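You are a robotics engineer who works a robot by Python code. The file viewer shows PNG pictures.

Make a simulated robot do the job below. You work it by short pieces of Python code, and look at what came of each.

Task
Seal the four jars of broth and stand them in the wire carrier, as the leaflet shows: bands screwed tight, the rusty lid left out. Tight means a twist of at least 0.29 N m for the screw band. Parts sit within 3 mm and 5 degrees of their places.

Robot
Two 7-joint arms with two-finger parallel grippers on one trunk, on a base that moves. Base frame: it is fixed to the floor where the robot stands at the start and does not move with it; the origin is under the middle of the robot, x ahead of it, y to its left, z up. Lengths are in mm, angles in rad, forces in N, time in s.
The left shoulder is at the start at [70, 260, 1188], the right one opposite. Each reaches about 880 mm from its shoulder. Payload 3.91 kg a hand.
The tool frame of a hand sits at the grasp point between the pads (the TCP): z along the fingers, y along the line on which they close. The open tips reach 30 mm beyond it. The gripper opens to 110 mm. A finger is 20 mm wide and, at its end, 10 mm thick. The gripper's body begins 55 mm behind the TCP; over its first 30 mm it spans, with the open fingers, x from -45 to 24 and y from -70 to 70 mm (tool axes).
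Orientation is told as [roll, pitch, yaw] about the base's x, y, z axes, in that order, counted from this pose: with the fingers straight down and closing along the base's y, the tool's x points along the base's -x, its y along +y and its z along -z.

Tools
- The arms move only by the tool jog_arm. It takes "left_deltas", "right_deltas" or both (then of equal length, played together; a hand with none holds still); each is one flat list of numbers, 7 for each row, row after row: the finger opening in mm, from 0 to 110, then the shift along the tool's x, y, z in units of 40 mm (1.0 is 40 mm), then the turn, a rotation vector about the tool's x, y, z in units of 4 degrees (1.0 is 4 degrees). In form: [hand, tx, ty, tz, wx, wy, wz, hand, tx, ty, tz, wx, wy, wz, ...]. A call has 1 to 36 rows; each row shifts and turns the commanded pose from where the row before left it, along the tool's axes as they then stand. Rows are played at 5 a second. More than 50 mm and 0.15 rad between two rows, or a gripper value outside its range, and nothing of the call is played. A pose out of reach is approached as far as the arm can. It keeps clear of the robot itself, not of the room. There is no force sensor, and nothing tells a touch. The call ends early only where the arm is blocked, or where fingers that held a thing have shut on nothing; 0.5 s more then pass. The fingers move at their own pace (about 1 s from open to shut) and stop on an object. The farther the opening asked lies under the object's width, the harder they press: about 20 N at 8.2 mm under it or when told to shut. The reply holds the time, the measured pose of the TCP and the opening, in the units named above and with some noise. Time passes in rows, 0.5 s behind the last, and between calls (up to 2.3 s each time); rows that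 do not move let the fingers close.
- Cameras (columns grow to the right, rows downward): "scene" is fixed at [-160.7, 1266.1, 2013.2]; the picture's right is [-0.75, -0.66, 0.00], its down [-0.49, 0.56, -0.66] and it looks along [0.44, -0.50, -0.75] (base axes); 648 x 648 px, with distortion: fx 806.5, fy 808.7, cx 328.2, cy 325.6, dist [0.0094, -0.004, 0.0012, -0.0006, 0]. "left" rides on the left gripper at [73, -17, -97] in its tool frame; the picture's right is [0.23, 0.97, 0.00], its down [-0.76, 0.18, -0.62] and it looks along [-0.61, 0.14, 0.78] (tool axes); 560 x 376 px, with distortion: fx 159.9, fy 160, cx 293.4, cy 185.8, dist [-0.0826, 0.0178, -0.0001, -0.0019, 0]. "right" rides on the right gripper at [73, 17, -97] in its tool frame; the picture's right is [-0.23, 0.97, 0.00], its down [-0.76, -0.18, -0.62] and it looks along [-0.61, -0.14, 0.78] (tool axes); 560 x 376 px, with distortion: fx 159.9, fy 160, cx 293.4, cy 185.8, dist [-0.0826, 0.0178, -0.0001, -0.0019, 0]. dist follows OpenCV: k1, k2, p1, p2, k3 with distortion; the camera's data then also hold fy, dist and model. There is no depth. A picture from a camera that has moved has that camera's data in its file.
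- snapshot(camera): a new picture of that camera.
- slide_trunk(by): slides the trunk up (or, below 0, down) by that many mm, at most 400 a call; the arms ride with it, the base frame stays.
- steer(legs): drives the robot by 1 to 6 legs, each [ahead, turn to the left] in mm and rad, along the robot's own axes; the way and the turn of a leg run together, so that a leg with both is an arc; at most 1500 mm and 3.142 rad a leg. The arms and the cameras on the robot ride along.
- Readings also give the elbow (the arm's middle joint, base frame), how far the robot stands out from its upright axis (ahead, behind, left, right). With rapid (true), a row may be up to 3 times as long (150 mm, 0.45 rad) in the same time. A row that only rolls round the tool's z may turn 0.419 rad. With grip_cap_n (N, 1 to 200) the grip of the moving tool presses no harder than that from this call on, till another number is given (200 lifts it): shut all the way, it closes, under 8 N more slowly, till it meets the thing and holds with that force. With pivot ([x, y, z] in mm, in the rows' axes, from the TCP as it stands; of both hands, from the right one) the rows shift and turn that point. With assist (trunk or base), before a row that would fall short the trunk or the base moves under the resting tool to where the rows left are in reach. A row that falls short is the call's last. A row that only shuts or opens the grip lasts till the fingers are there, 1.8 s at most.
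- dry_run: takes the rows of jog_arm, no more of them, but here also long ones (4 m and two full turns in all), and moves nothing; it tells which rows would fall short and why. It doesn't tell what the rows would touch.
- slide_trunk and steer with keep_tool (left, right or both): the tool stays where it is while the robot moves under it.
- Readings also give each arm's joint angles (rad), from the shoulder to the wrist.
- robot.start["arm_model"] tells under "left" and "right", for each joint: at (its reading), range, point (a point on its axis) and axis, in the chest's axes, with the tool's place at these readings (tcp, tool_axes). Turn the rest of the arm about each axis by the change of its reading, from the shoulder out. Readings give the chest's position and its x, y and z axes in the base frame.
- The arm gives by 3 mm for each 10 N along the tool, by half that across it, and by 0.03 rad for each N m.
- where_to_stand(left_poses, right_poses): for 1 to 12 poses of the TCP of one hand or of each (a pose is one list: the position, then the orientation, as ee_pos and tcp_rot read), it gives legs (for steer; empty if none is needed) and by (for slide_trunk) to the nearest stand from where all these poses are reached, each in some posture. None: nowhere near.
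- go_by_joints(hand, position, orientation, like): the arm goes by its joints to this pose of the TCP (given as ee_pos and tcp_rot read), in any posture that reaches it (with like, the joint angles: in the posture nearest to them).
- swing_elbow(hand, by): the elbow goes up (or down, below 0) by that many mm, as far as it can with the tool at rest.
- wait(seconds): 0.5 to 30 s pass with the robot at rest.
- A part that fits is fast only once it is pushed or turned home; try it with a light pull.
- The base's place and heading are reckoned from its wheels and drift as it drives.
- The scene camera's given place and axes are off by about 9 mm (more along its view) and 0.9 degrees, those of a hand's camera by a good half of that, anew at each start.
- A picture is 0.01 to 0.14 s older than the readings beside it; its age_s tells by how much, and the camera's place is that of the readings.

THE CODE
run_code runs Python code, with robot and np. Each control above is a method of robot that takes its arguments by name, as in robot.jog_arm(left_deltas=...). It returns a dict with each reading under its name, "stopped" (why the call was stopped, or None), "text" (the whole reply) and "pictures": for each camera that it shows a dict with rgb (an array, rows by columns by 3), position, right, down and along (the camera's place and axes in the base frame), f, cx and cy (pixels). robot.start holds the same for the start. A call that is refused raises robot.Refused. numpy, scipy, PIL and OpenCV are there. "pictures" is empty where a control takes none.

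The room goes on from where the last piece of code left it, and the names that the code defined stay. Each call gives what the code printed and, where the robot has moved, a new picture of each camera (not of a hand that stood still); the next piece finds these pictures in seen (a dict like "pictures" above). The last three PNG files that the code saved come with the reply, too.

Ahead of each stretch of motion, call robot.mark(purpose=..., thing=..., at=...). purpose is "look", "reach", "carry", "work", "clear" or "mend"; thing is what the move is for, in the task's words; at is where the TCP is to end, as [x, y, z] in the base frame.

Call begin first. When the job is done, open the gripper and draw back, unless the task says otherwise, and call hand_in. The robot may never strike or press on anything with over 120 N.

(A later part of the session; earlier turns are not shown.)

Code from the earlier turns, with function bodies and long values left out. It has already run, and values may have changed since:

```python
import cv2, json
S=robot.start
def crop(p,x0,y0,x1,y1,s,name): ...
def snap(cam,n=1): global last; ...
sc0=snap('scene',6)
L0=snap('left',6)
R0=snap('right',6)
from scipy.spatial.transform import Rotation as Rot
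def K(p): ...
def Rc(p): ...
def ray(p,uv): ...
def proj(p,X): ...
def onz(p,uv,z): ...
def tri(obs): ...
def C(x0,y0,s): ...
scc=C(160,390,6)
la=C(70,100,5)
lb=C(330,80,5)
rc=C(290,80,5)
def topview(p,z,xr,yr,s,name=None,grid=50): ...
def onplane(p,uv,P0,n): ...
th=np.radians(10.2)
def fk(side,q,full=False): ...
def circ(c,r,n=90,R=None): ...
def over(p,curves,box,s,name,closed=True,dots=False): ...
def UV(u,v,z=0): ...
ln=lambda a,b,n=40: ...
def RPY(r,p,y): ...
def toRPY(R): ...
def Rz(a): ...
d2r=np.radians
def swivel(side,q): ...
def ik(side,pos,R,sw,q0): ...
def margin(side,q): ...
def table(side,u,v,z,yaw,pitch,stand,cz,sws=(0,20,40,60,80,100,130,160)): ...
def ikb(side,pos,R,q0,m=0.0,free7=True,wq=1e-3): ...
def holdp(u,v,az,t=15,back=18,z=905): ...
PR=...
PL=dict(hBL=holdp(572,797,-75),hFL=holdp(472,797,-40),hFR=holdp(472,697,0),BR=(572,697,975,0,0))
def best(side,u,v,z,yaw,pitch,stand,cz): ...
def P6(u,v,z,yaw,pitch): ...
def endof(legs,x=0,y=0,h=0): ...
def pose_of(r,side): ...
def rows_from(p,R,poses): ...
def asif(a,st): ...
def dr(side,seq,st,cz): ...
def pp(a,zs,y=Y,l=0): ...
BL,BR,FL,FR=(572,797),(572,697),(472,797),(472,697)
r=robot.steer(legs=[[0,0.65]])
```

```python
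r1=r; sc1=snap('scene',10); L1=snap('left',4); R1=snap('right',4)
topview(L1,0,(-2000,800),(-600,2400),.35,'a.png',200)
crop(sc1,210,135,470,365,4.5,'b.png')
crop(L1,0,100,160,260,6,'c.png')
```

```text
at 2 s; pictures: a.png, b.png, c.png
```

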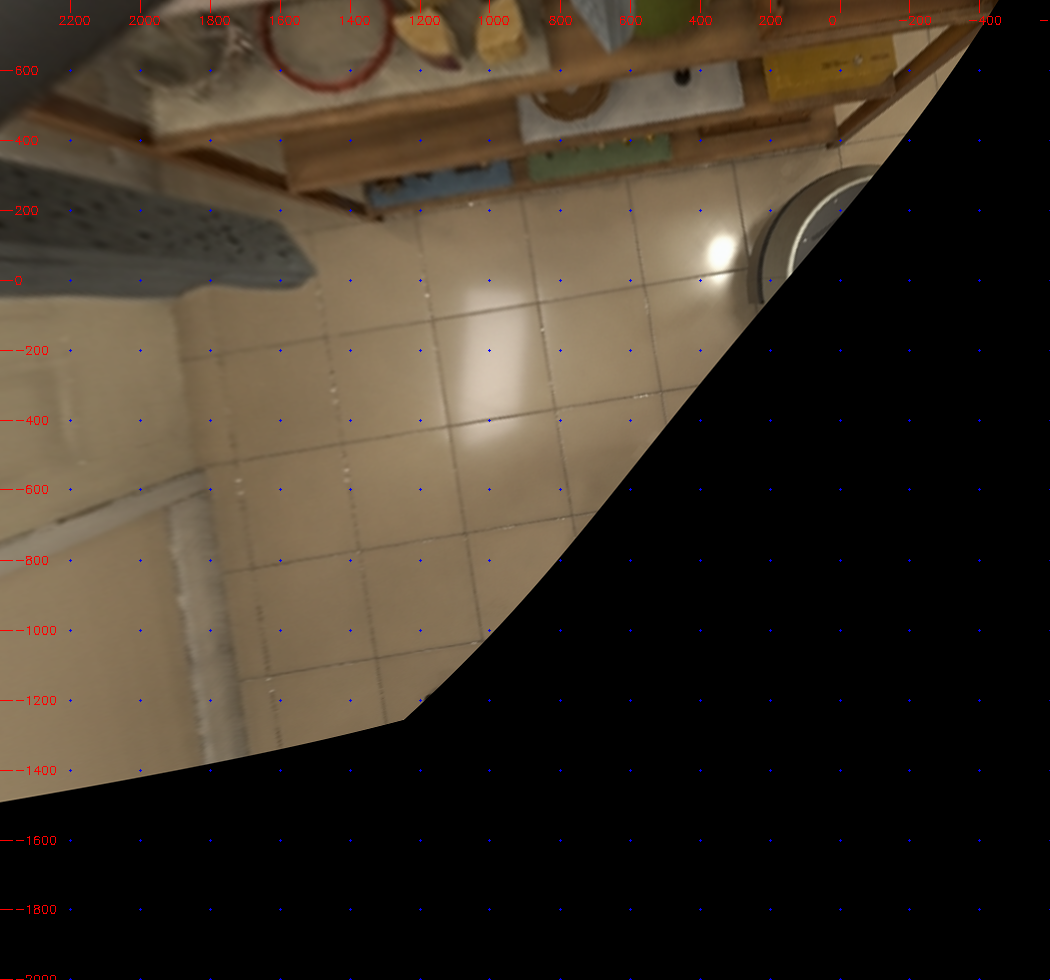

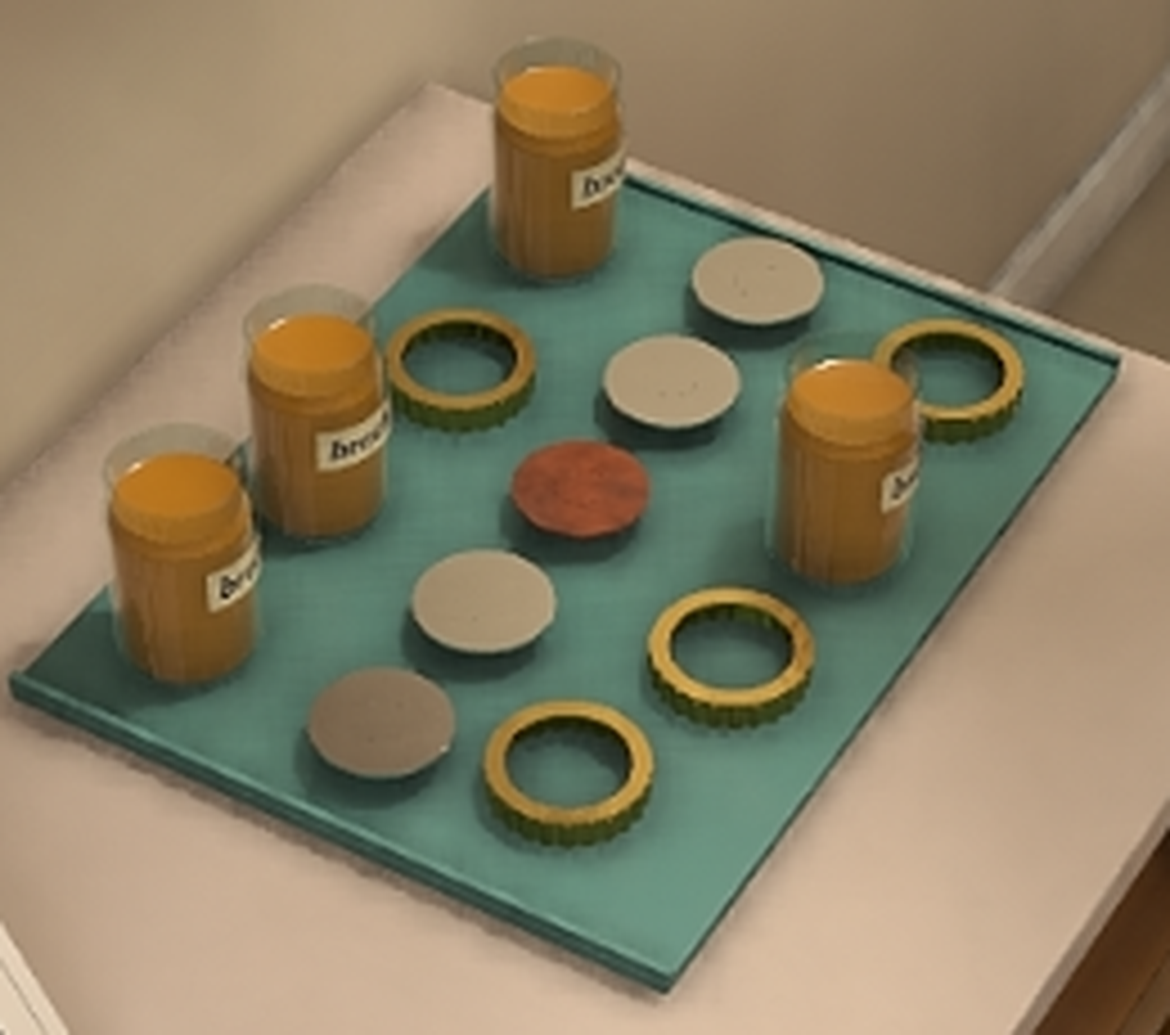

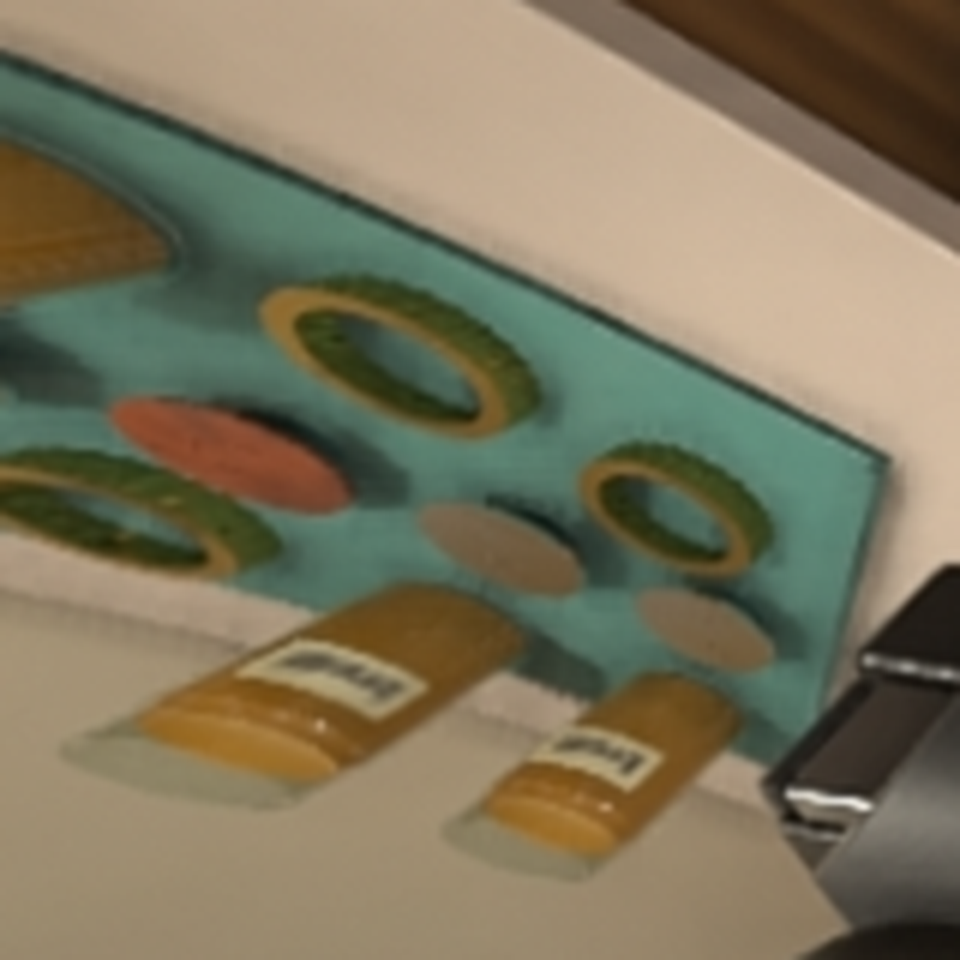

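```python
r=robot.steer(legs=[[0,0.45]]); print(r['robot x, y, heading']); r2=r
L2=snap('left',4); R2=snap('right',4); sc2=snap('scene',6)
topview(L2,0,(-2000,800),(-600,2400),.3,'a.png',200)
```

```text
[0.5, 0.6, 1.09]
at 4 s; pictures: scene, right, left, a.png
```

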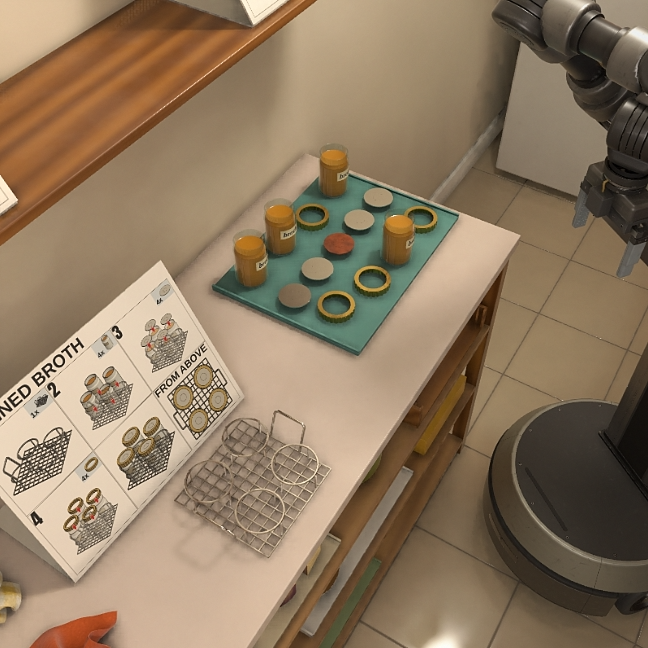

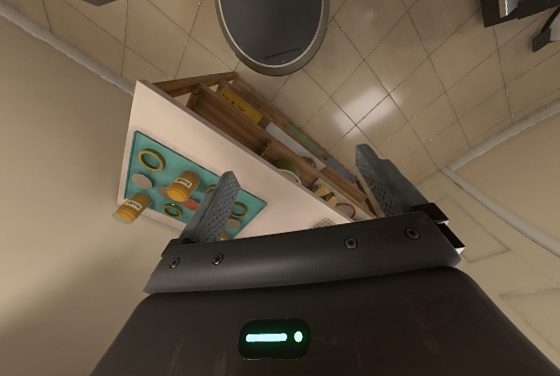

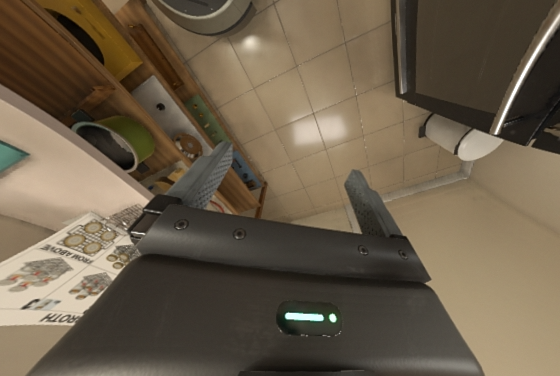

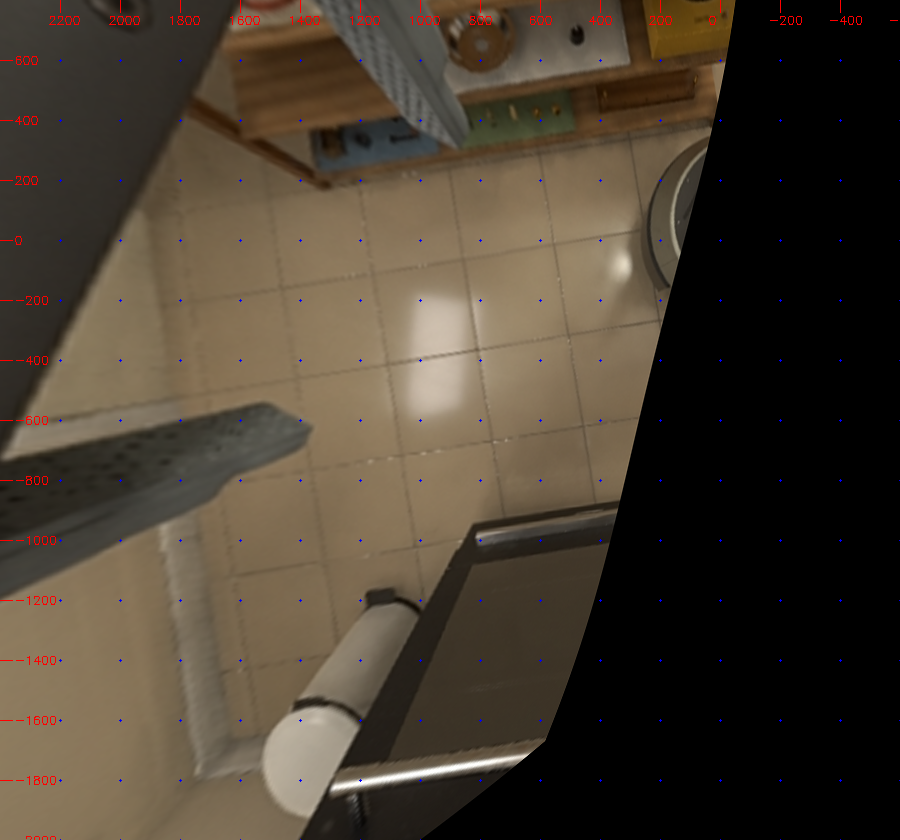

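```python
x,y,h=r['robot x, y, heading']; T=UV(53,530); hd=np.arctan2(T[1]-y,T[0]-x); dist=np.hypot(T[0]-x,T[1]-y)
r=robot.steer(legs=[[0,float(hd-h)],[float(dist),0],[0,float(th+d2r(25)-hd)]]); print(r['text']); r3=r
def toUV(p): return np.array([p[0]*np.cos(th)+p[1]*np.sin(th),-p[0]*np.sin(th)+p[1]*np.cos(th),p[2]])
print(toUV(r['robot x, y, heading']),np.degrees(r['robot x, y, heading'][2]-th))
L3=snap('left',6); R3=snap('right',6); sc3=snap('scene',6)
```

```text
time_s: 11.8
left_ee_pos: [-43.9, 1157.5, 1101.3]
left_tcp_rot: [0.0, 0.0, 0.633]
left_opening: 110.1
left_joint angles: [-0.168, 2.192, 0.188, 2.033, -1.253, 0.532, 2.236]
left_elbow: [-268.8, 1064.8, 1405.9]
right_ee_pos: [195.3, 732.3, 1190.0]
right_tcp_rot: [0.001, 0.0, 0.63]
right_opening: 109.8
right_joint angles: [2.302, -0.017, -1.372, 1.951, -1.407, 0.735, -2.604]
right_elbow: [366.8, 550.7, 1442.6]
trunk travel left (down, up): [-698.0, 242.0]
robot x, y, heading: [-45.0, 523.7, 0.633]
stands out: [429.0, 284.0, 648.0, 323.0]
chest position: [-44.8, 525.9, 1187.4]
chest axes: [[0.8076, 0.5897, 0.0002], [-0.5897, 0.8076, -0.0007], [-0.0006, 0.0004, 1.0]]
[ 48.45 523.39   0.63] 26.068228431781108
at 12 s; pictures: scene, right, left
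```

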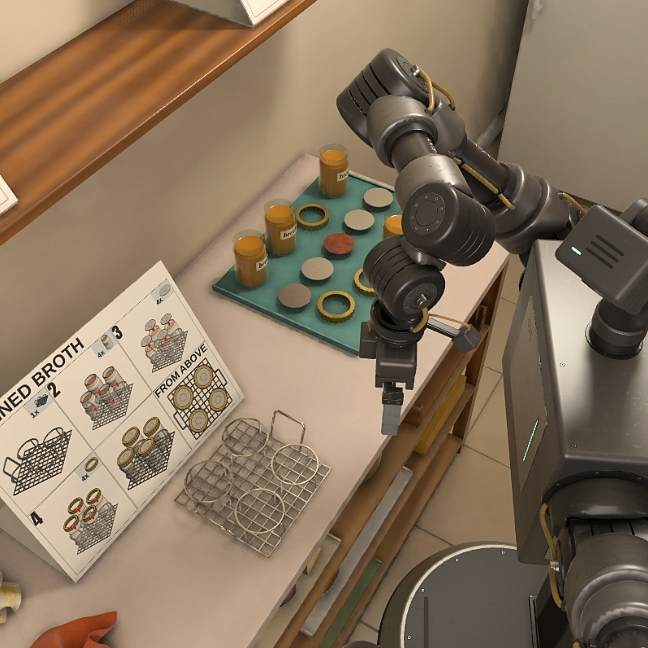

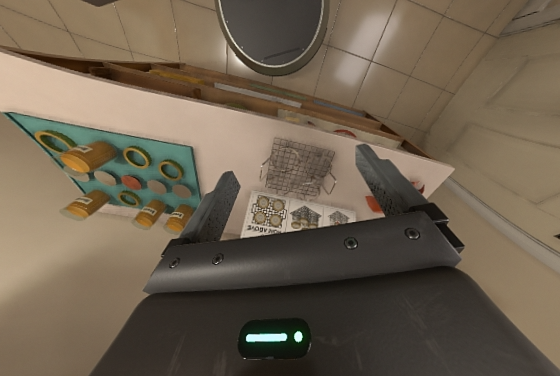

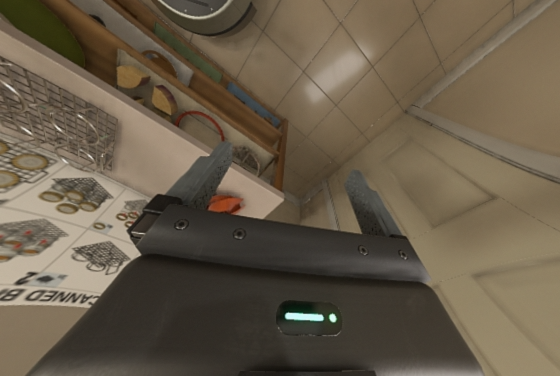

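```python
for i in range(3):
    q=robot.snapshot(camera='right'); p=q['pictures']['right']; print(p['position'],p['along']*1000,[k for k in q.keys()])
robot.mark(purpose="reach",thing="working height for the jars of broth",at=[195,732,1190])
r=robot.slide_trunk(by=100,keep_tool='both'); print(r['text']); r4=r
L4=snap('left',6); R4=snap('right',6); sc4=snap('scene',6)
```

```text
[ 126.2  704.4 1286.8] [ 572.6  241.8 -783.4] ['stopped', 'text', 'taken', 'pictures']
[ 126.2  704.4 1286.8] [ 572.6  241.8 -783.4] ['stopped', 'text', 'taken', 'pictures']
[ 126.2  704.4 1286.8] [ 572.6  241.8 -783.4] ['stopped', 'text', 'taken', 'pictures']
time_s: 13.9
left_ee_pos: [-44.2, 1157.3, 1101.0]
left_tcp_rot: [0.0, 0.0, 0.633]
left_opening: 110.1
left_joint angles: [-0.356, 2.075, 0.166, 2.098, -1.131, 0.291, 2.297]
left_elbow: [-258.9, 1097.2, 1449.6]
right_ee_pos: [195.6, 732.0, 1189.6]
right_tcp_rot: [0.001, 0.0, 0.63]
right_opening: 109.8
right_joint angles: [2.11, -0.061, -1.459, 2.11, -1.333, 0.494, -2.449]
right_elbow: [393.5, 588.8, 1479.6]
trunk travel left (down, up): [-798.0, 142.0]
robot x, y, heading: [-45.0, 523.7, 0.635]
stands out: [474.0, 284.0, 672.0, 323.0]
chest position: [-45.5, 525.6, 1285.4]
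chest axes: [[0.8071, 0.5904, -0.0001], [-0.5904, 0.8071, -0.0002], [-0.0001, 0.0002, 1.0]]
at 14 s; pictures: scene
```

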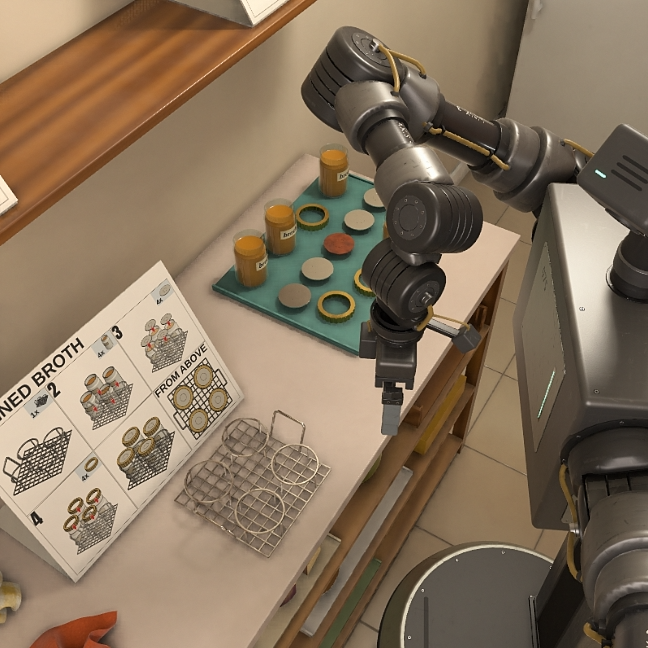

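```python
for side,ps in (('right',[R0,R1,R2,R3,R4]),('left',[L0,L1,L2,L3,L4])):
  for rr,p in zip([S,r1,r2,r3,r4],ps):
    t,R=pose_of(rr,side); 
    pc,Rk=fk(side,rr[side+'_joint angles']); A=np.array(rr['chest axes']).T
    print(side,R.T@(p['position']-t),Rot.from_matrix(R.T@Rc(p)).as_rotvec()*1000,'fk',A@pc+rr['chest position']-t, (rr['pictures'][side]['position']-p['position']) if side in rr['pictures'] else '')
print(r4['right_ee_pos'],r4['right_tcp_rot'])
```

```text
right [ 73.92  18.33 -96.7 ] [-477.39 -601.78 1724.12] fk [-1.48 -1.   -0.67] [-0.  0.  0.]
right [ 72.08  17.65 -98.75] [-478.45 -602.25 1725.11] fk [ 0.12 -1.11 -0.1 ] 
right [ 72.27  18.4  -96.76] [-475.61 -604.82 1721.01] fk [ 0.51  0.84 -0.33] 
right [ 72.27  18.26 -96.78] [-475.35 -602.27 1723.67] fk [ 1.   -0.18 -0.5 ] 
right [ 72.19  18.2  -96.88] [-475.88 -601.64 1723.24] fk [-0.45 -0.25  0.01] 
left [ 73.79 -15.87 -97.34] [-568.19 -446.21 1287.11] fk [-1.5  -0.67 -1.57] [ 0. -0.  0.]
left [ 72.74 -15.42 -96.8 ] [-568.27 -451.38 1284.61] fk [-1.   -0.46 -2.05] 
left [ 72.26 -17.53 -98.21] [-567.98 -448.71 1285.73] fk [ 0.28  1.41 -0.89] 
left [ 72.33 -16.26 -97.8 ] [-565.49 -451.09 1289.29] fk [ 1.39  0.73 -0.65] 
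left [ 72.25 -16.32 -97.8 ] [-565.83 -450.54 1288.6 ] fk [ 0.11  0.23 -0.53] 
[195.6, 732.0, 1189.6] [0.001, 0.0, 0.63]
at 14 s; pictures: none, as the robot has not moved
```

```python
for ps in ([R0,R1,R2,R3,R4],[L0,L1,L2,L3,L4]):
    for p in ps: print(p['position'],np.hypot(*p['position'][:2]).round(2),Rc(p)[2]*1000)
for a,b in zip([R0,R1,R2,R3,R4],[L0,L1,L2,L3,L4]): print(Rc(a).T@(b['position']-a['position']))
```

```text
[ 242.7   43.6 1286.9] 246.59 [   0.01  622.27 -782.8 ]
[ 169.   182.1 1287.4] 248.44 [  -0.37  622.3  -782.78]
[  72.8  236.8 1286.3] 247.74 [  -1.62  623.03 -782.19]
[ 126.2  704.4 1286.8] 715.62 [  -0.76  621.54 -783.38]
[ 126.6  704.1 1286.5] 715.39 [  -0.25  621.46 -783.45]
[ 301.5  494.4 1199.5] 579.08 [   0.79  622.3  -782.78]
[ -57.5  575.9 1199.1] 578.76 [   0.53  622.3  -782.78]
[-299.4  494.3 1199.2] 577.9 [   0.04  622.04 -782.99]
[ -92.6 1101.6 1199.1] 1105.49 [  -1.03  622.42 -782.68]
[ -92.8 1101.4 1198.8] 1105.3 [  -0.71  622.41 -782.69]
[452.31 -90.22  39.94]
[451.85 -91.92  39.51]
[450.45 -89.31  39.29]
[451.14 -90.83  39.45]
[451.45 -91.13  39.51]
at 14 s; pictures: none, as the robot has not moved
```

```python
from scipy.interpolate import PchipInterpolator
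from scipy.ndimage import gaussian_filter1d, map_coordinates
MNT={}
for side,sg in (('right',1),('left',-1)):
    pc=np.array([72.9,17.1*sg,-97.0]); a=np.arctan2(pc[1],pc[0]); tl=np.arctan2(.6223,.7828)
    rad=np.array([np.cos(a),np.sin(a),0]); al=-rad*np.sin(tl)+np.array([0,0,np.cos(tl)]); ri=np.array([-np.sin(a),np.cos(a),0])
    MNT[side]=(pc,np.array([ri,np.cross(al,ri),al]).T); print(Rot.from_matrix(MNT[side][1]).as_rotvec()*1000)
def tcp_cam(p,side):
    R=Rc(p)@MNT[side][1].T; return p['position']-R@MNT[side][0],R
def tcp_fk(rr,side):
    pc,Rk=fk(side,rr[side+'_joint angles']); A=np.array(rr['chest axes']).T
    return A@pc+rr['chest position'],Rot.from_matrix(A@Rk).as_matrix()
def fuse(rr,side,p=None):
    es=[pose_of(rr,side),tcp_fk(rr,side)]; w=[1,.5]
    if p is not None: es.append(tcp_cam(p,side)); w.append(1)
    return np.average([e[0] for e in es],0,w),Rot.from_matrix([e[1] for e in es]).mean(w).as_matrix()
CMD={'right':list(fuse(r4,'right',R4))+[110.],'left':list(fuse(r4,'left',L4))+[110.]}
ANG={s:np.degrees(toRPY(CMD[s][1])-[0,0,th]) for s in CMD}   # roll,pitch,yaw(counter frame), deg, unwrapped
def Rang(a): return RPY(d2r(a[0]),d2r(a[1]),th+d2r(a[2]))
def state(side): return np.r_[CMD[side][0],ANG[side],CMD[side][2]]
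def W(p,yaw,pitch=0,g=None,roll=0): return np.r_[np.array(p,float),roll,pitch,yaw,np.nan if g is None else g]
def plan(side,wps,v=40,w=7.5,acc=10,blend=25,start=None):
    X=[state(side) if start is None else start]
    for a in wps:
        a=a.copy()
        if np.isnan(a[6]): a[6]=X[-1][6]
        X.append(a)
    X=np.array(X); D=np.diff(X,axis=0)
    seg=np.maximum(np.maximum(np.linalg.norm(D[:,:3],axis=1),np.linalg.norm(D[:,3:6],axis=1)*v/w),1e-3)
    s=np.r_[0,np.cumsum(seg)]; Lt=s[-1]; N=2000; ss=np.linspace(0,Lt,N)
    Y=np.array([np.interp(ss,s,X[:,i]) for i in range(7)]).T
    if blend and len(wps)>1:
        k=min(int(blend/Lt*N),N-2); ker=np.bartlett(2*k+1); ker/=ker.sum()
        Yp=np.r_[2*Y[0]-Y[k:0:-1],Y,2*Y[-1]-Y[-2:-k-2:-1]]
        Y=np.array([np.convolve(Yp[:,i],ker,'valid') for i in range(7)]).T
    n=1
    while True:
        i=np.arange(n); st_=np.minimum(np.minimum((i+.6)*acc,(n-i-.4)*acc),v)
        if st_.sum()>=Lt: break
        n+=1
    sq=np.cumsum(st_)*Lt/st_.sum()
    return np.array([np.interp(sq,ss,Y[:,i]) for i in range(7)]).T
def torows(side,T): return rows_from(CMD[side][0],CMD[side][1],[(t[:3],Rang(t[3:6]),np.clip(t[6],0,110)) for t in T])
VIEWS=[]; LOG=[]
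def play(cap=None,check=True,n=4,**tr):
    global r
    m=max(len(T) for T in tr.values()); assert m<=36,m
    tr={s:np.r_[T,np.repeat(T[-1:],m-len(T),0)] for s,T in tr.items()}
    kw={s+'_deltas':torows(s,T) for s,T in tr.items()}
    if check:
        o=robot.dry_run(**kw)
        if 'every row is in reach' not in o['text']: print('NOT MOVED',o['text']); raise RuntimeError('reach')
    if cap: kw['grip_cap_n']=cap
    r=robot.jog_arm(**kw)
    for s,T in tr.items():
        CMD[s]=[T[-1,:3].copy(),Rang(T[-1,3:6]),T[-1,6]]; ANG[s]=T[-1,3:6].copy()
        report(s,n)
    if r['stopped']: print('STOPPED',r['stopped']); print(r['text']); raise RuntimeError('stopped')
    return r
def report(s,n=4):
    p=snap(s,n); t,R=fuse(r,s,p); p['tcp']=t; p['R']=R; p['side']=s; p['g']=r[s+'_opening']; p['cmd']=(CMD[s][0].copy(),CMD[s][1].copy()); p['r']={k:v for k,v in r.items() if k!='pictures'}; VIEWS.append(p)
    print('#%d'%(len(VIEWS)-1),s,'t',r['time_s'],'uv',toUV(t),'err',t-CMD[s][0],'mrad',Rot.from_matrix(R@CMD[s][1].T).as_rotvec()*1000,'g',r[s+'_opening'],'\n    q',np.array(r[s+'_joint angles']),'elb',toUV(r[s+'_elbow']).round(),'cz',r['chest position'][2])
def go(side,wps,cap=None,**k): return play(cap=cap,**{side:plan(side,wps,**k)})
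def mark(pu,thing,at): robot.mark(purpose=pu,thing=thing,at=[float(x) for x in at])
mark('reach','first jar of broth',UV(801,348,940))
go('right',[W(UV(490,630,1050),-10)])
```

```text
[-477.2  -602.09 1724.92]
[-566.57 -449.05 1286.48]
#0 right t 16.4 uv [ 490.14  629.4  1050.92] err [ 0.24 -0.57  0.92] mrad [-0.43  3.15 -2.06] g 109.8 
    q [ 1.88  0.25 -1.9   2.03 -1.21  0.16 -2.32] elb [ 577.  424. 1389.] cz 1289.1
at 16 s; pictures: scene, right
```

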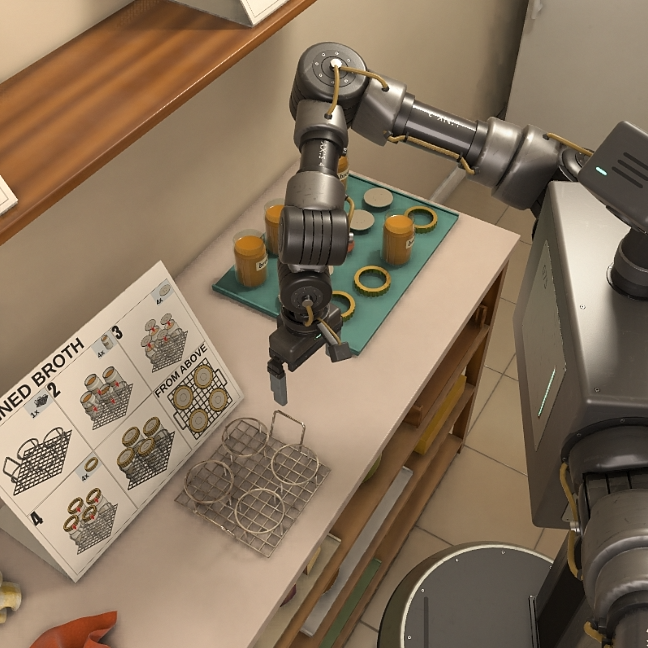

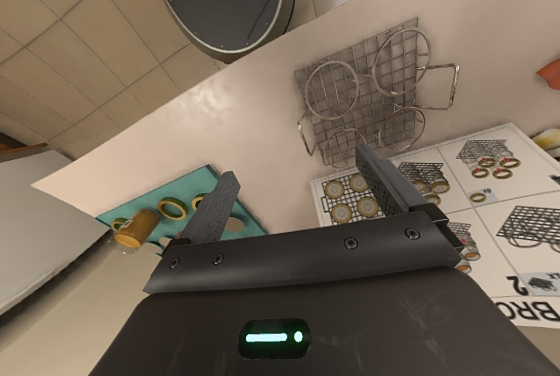

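```python
go('right',[W(UV(640,460,1020),-65)])
```

```text
#1 right t 19.3 uv [ 640.48  459.54 1021.26] err [ 0.55 -0.37  1.26] mrad [-1.53  0.94 -0.98] g 109.8 
    q [ 1.85  0.74 -2.03  1.87 -1.25  0.12 -2.02] elb [ 589.  239. 1355.] cz 1288.4
at 19 s; pictures: scene, right
```

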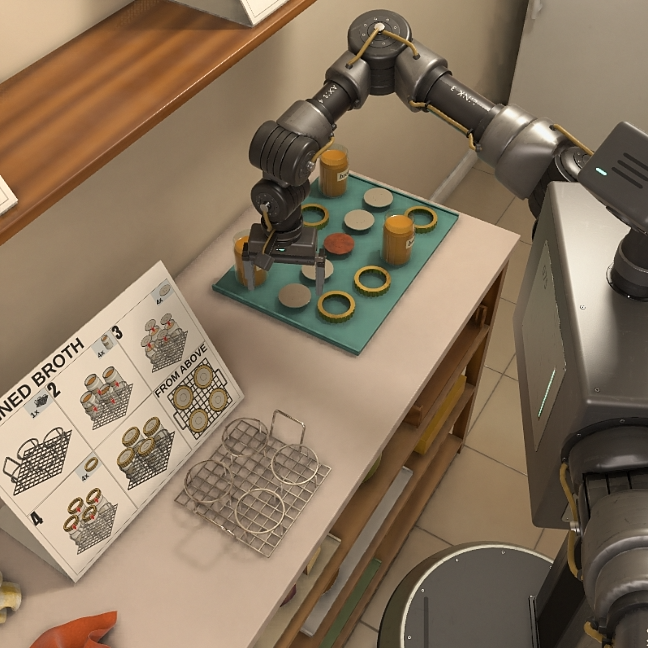

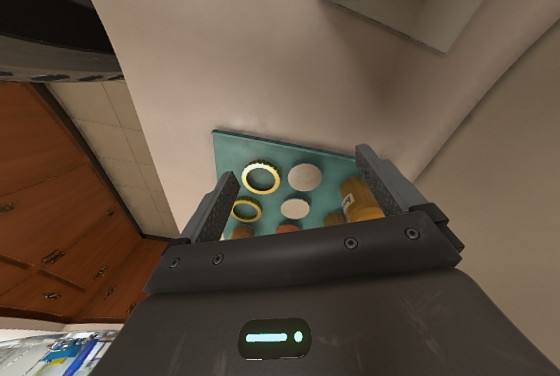

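```python
scA=dict(sc1); scA['rgb']=((sc1['rgb'].astype(float)*10+sc2['rgb'].astype(float)*6)/16).round().astype(np.uint8)
crop(VIEWS[0],280,5,480,215,5.5,'a.png')
crop(VIEWS[1],200,115,400,245,6,'b.png')
crop(R4,0,100,370,245,4,'c.png')
```

```text
at 19 s; pictures: a.png, b.png, c.png
```

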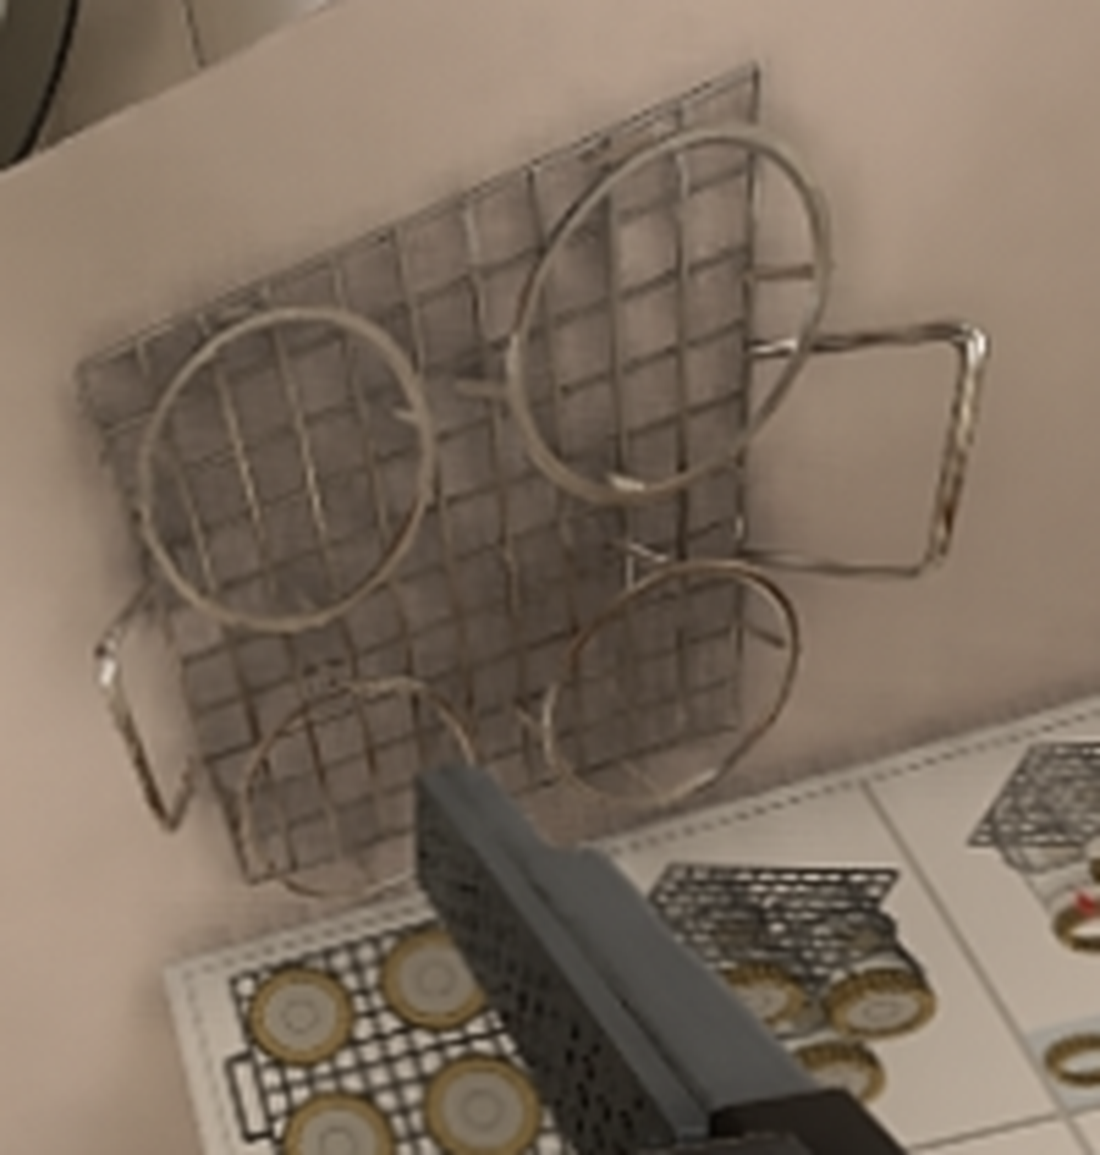

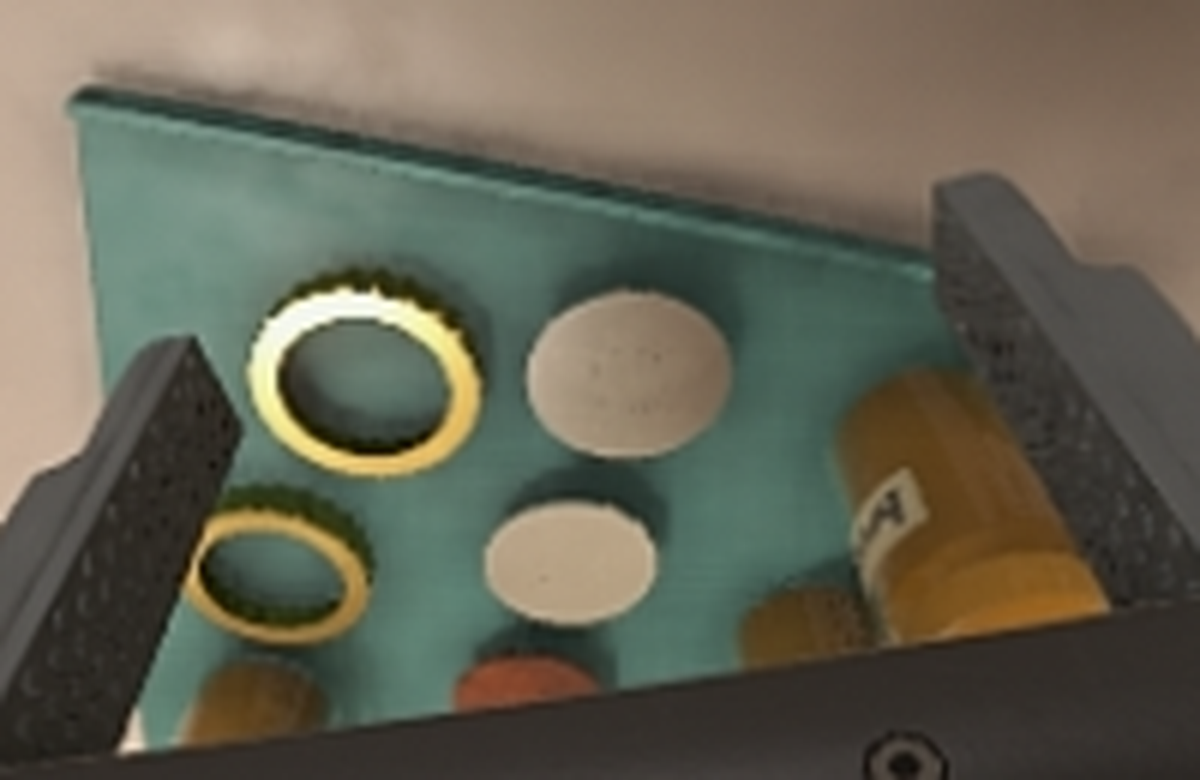

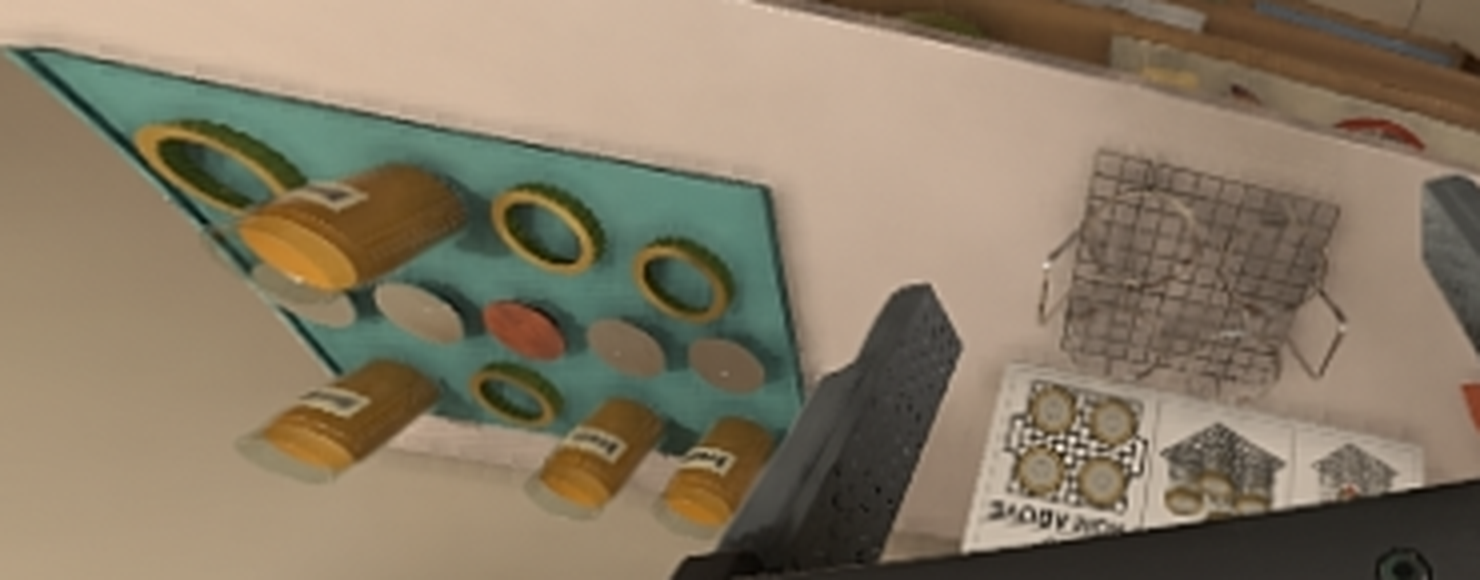

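```python
from scipy.sparse import lil_matrix
rod=lambda w: cv2.Rodrigues(np.array(w,float))[0]
PAR={}; PRI={}
def par(k,v,s=None):
    PAR[k]=np.atleast_1d(np.array(v,float)); PRI[k]=(PAR[k].copy(),np.broadcast_to(np.array(1e3 if s is None else s,float),PAR[k].shape).copy())
par('sc',np.zeros(6),[20,20,10,12,12,25])
for s in ('left','right'): par('m'+s,np.zeros(6),[3.5]*3+[6]*3); par('k'+s,np.zeros(3),[.5,.5,.3])
VW={'sc':scA}
def addview(name,p,side=None,rr=None,drift=None,sig=(.45,1.0)):
    p=dict(p)
    if rr is not None: p['tcp'],p['R']=fuse(rr,side,p); p['side']=side; p['g']=rr[side+'_opening']
    p['drift']=drift; VW[name]=p; par('v'+name,np.zeros(6),[sig[0]]*3+[sig[1]]*3)
    if drift and drift not in PAR: par(drift,np.zeros(3),[20,20,20])
for i,(a,b,rr) in enumerate([(R0,L0,S),(R1,L1,r1),(R2,L2,r2)]):
    addview('R%d'%i,a,'right',rr,'dr%d'%i); addview('L%d'%i,b,'left',rr,'dr%d'%i)
addview('R4',R4,'right',r4); addview('L4',L4,'left',r4); addview('0',VIEWS[0]); addview('1',VIEWS[1])
def mkcam(p,pos,R,k=None):
    q=dict(p); q['position']=pos; q['right'],q['down'],q['along']=R.T; q['Rm']=R
    if k is not None: q['cx']=293.4+k[0]; q['cy']=185.8+k[1]; q['f']=159.9+k[2]; q['fy']=160+k[2]
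    return q
_Rc=Rc
def Rc(p):
    if 'Rm' in p: return p['Rm']
    M=np.array([p['right'],p['down'],p['along']]).T
    u,s,vt=np.linalg.svd(M); return u@vt
RSC=Rc(sc0)
def SC(p,P=None):
    P=P or PAR; return mkcam(p,sc0['position']+P['sc'][:3],rod(P['sc'][3:]/1000)@RSC)
def HC(p,P=None,t=None,R=None):
    P=P or PAR; s=p['side']; m=P['m'+s]; t=p['tcp'] if t is None else t; R=p['R'] if R is None else R
    q=mkcam(p,t+R@(MNT[s][0]+m[:3]),R@rod(m[3:]/1000)@MNT[s][1],P['k'+s]); q['tcp']=t; q['R']=R; return q
def TC(p,P=None): return HC(p,P,np.zeros(3),np.eye(3))
def vpose(name,P=None):
    P=P or PAR; p=VW[name]; v=P['v'+name]; t=p['tcp']+v[:3]; R=rod(v[3:]/1000)@p['R']
    if p['drift']:
        d=P[p['drift']]; Z=rod([0,0,d[2]/1000]); t=Z@t+[d[0],d[1],0]; R=Z@R
    return t,R
def cam(name,P=None):
    P=P or PAR
    if name.startswith('sc'): return SC(VW[name],P)
    return HC(VW[name],P,*vpose(name,P))
def camkeys(name):
    if name.startswith('sc'): return ['sc']
    p=VW[name]; return ['v'+name,'m'+p['side'],'k'+p['side']]+([p['drift']] if p['drift'] else [])
OBS={}  # key -> (param keys, fn(P)->residuals)
def obspt(view,name,uv,sig=.5):
    uv=np.array(uv); OBS[view,name]=(camkeys(view)+[name],lambda P:(proj(cam(view,P),P[name])-uv)/sig)
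def solve(it=6,only=None,verbose=True,obs=None):
    global COV,IDX
    obs=OBS if obs is None else obs
    keys=[k for k in PAR if only is None or k in only]; idx={};n=0
    for k in keys: idx[k]=np.arange(n,n+len(PAR[k])); n+=len(PAR[k])
    for _ in range(it):
        H=np.zeros((n,n)); g=np.zeros(n); cost=0;cnt=0
        for k in keys:
            H[idx[k],idx[k]]+=1/PRI[k][1]**2; g[idx[k]]+=(PAR[k]-PRI[k][0])/PRI[k][1]**2
        for ks,fn in obs.values():
            ks=[k for k in dict.fromkeys(ks) if k in idx]
            if not ks: continue
            r0=fn(PAR); J=[]
            for k in ks:
                for j in range(len(PAR[k])):
                    PAR[k][j]+=1e-3; J.append((fn(PAR)-r0)/1e-3); PAR[k][j]-=1e-3
            J=np.array(J).T; w=1/(1+(r0/2)**2); ii=np.concatenate([idx[k] for k in ks])
            H[np.ix_(ii,ii)]+=J.T@(J*w[:,None]); g[ii]+=J.T@(w*r0); cost+=(w*r0**2).sum(); cnt+=len(r0)
        d=-np.linalg.solve(H,g)
        for k in keys: PAR[k]+=d[idx[k]]
    COV=np.linalg.inv(H); IDX=idx
    if verbose: print('rms',np.sqrt(cost/max(cnt,1)).round(3),cnt,'step',np.abs(d).max().round(3))
def show(*ks):
    for k in ks: print(k,PAR[k],'+-',np.sqrt(np.diag(COV)[IDX[k]]) if k in IDX else '')
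va=C(280,5,5.5); vb=C(200,115,6); vc=C(0,100,4); s1=C(210,135,4.5); l1=C(0,100,6); sa=C(0,250,4)
MP={'pB1':{'sc':s1(569,763),'L0':la(921,338),'R0':rc(768,342),'1':vb(364,388),'R4':vc(679,285),'L1':l1(668,518)},
'pB2':{'sc':s1(731,646),'R0':rc(606,360),'1':vb(275,579),'R4':vc(545,235),'L1':l1(390,365)},
'pB3':{'sc':s1(947,370),'L0':la(285,268),'R0':rc(252,481)},
'pB4':{'sc':s1(461,359),'R4':vc(516,399)},
'pL1':{'sc':s1(381,721),'L0':la(975,466),'R0':rc(787,437),'1':vb(629,379),'R4':vc(727,365),'L1':l1(707,630)},
'pL2':{'sc':s1(484,601),'L0':la(818,461),'R0':rc(652,481),'1':vb(571,566),'R4':vc(626,348),'L1':l1(503,551)},
'pL3':{'sc':s1(581,488),'R4':vc(526,331),'L1':l1(236,457)},
'pL4':{'sc':s1(672,382),'R4':vc(420,313)},
'pL5':{'sc':s1(758,281),'L0':la(374,440),'R0':rc(274,599)},
'cNR':{'sc':scc(1027,470),'L0':lb(357,100),'0':va(78,367),'R4':vc(1098,151)},
'cNL':{'sc':scc(652,1003),'L0':lb(741,152),'0':va(756,66),'R4':vc(1340,205)},
'cFR':{'sc':scc(490,183),'L0':lb(204,467),'0':va(249,883),'R4':vc(1060,347)},
'cFL':{'sc':scc(88,660),'L0':lb(505,492),'0':va(737,727)},
'hR1':{'sc':scc(863,212),'L0':lb(320,298),'0':va(104,657),'R4':vc(1046,264)},
'hR2':{'sc':scc(698,128),'L0':lb(260,420),'0':va(170,825),'R4':vc(1042,322)},
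'hL1':{'sc':scc(380,828),'L0':lb(778,350),'0':va(974,335),'R4':vc(1345,320)},
'hL2':{'sc':scc(208,728),'L0':lb(678,453),'0':va(932,568),'R4':vc(1316,376)},
'lf0':{'sc':sa(976,592),'0':va(164,970),'R4':vc(1006,364)},
'lf1':{'sc':sa(873,600),'0':va(300,1017),'R4':vc(1052,409)},
'lf2':{'sc':sa(794,684),'0':va(435,981),'R4':vc(1114,422),'L0':lb(293,578)},
'lf3':{'sc':sa(813,507),'0':va(338,1141),'R4':vc(1040,471)},
'lf4':{'sc':sa(733,589),'0':va(482,1108),'R4':vc(1104,482)},
}
for k,d in MP.items():
    X,_=tri([(cam(v),uv) for v,uv in d.items()]); par(k,X)
    for v,uv in d.items(): obspt(v,k,uv)
solve(); show('sc','mright','mleft','kright','dr0','dr1',*MP)
```

```text
rms 0.487 166 step 0.092
sc [  0.76   8.43   3.33  -1.05  -0.26 -10.4 ] +- [7.17 6.56 7.2  3.94 5.64 4.05]
mright [ 0.57 -1.66  1.72 -4.5  -0.27 -0.86] +- [1.66 2.   2.57 2.79 3.59 3.71]
mleft [ 0.   -1.92 -1.28  1.9  -7.93 -1.42] +- [2.63 2.86 2.59 3.1  4.44 4.57]
kright [-0.22 -0.18  0.03] +- [0.43 0.45 0.28]
dr0 [-3.22  1.59 -4.25] +- [4.18 3.84 5.08]
dr1 [-1.91  4.09 -6.37] +- [ 5.87  6.04 10.07]
pB1 [529.59 441.54 865.78] +- [1.65 1.52 3.31]
pB2 [520.55 339.77 865.94] +- [1.64 1.78 3.26]
pB3 [559.95 122.34 863.18] +- [2.36 2.92 4.02]
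pB4 [743.01 270.69 863.94] +- [5.87 5.64 6.5 ]
pL1 [606.92 477.57 867.1 ] +- [1.98 1.69 3.45]
pL2 [622.35 391.15 867.38] +- [1.98 1.96 3.42]
pL3 [638.41 304.09 866.09] +- [3.29 3.04 4.11]
pL4 [653.92 216.94 865.23] +- [5.68 6.38 6.91]
pL5 [668.43 132.1  866.55] +- [2.69 3.28 4.17]
cNR [306.25 720.91 845.09] +- [1.44 1.49 3.64]
cNL [277.69 904.02 844.43] +- [1.88 2.31 3.58]
cFR [489.02 748.8  845.22] +- [2.18 1.67 3.72]
cFL [460.13 932.43 848.45] +- [2.43 2.44 3.65]
hR1 [372.79 713.12 901.2 ] +- [1.57 1.48 3.44]
hR2 [428.78 721.75 898.28] +- [1.84 1.53 3.48]
hL1 [339.92 932.49 901.81] +- [2.   2.45 3.34]
hL2 [394.55 941.15 900.33] +- [2.17 2.48 3.4 ]
lf0 [522.85 708.95 845.87] +- [2.83 1.82 4.58]
lf1 [532.94 759.03 878.29] +- [2.65 1.84 3.92]
lf2 [525.68 812.65 879.82] +- [2.4  1.96 3.56]
lf3 [559.02 762.54 924.6 ] +- [2.66 1.9  3.6 ]
lf4 [551.5  815.41 926.39] +- [2.62 2.05 3.5 ]
at 19 s; pictures: none, as the robot has not moved
```

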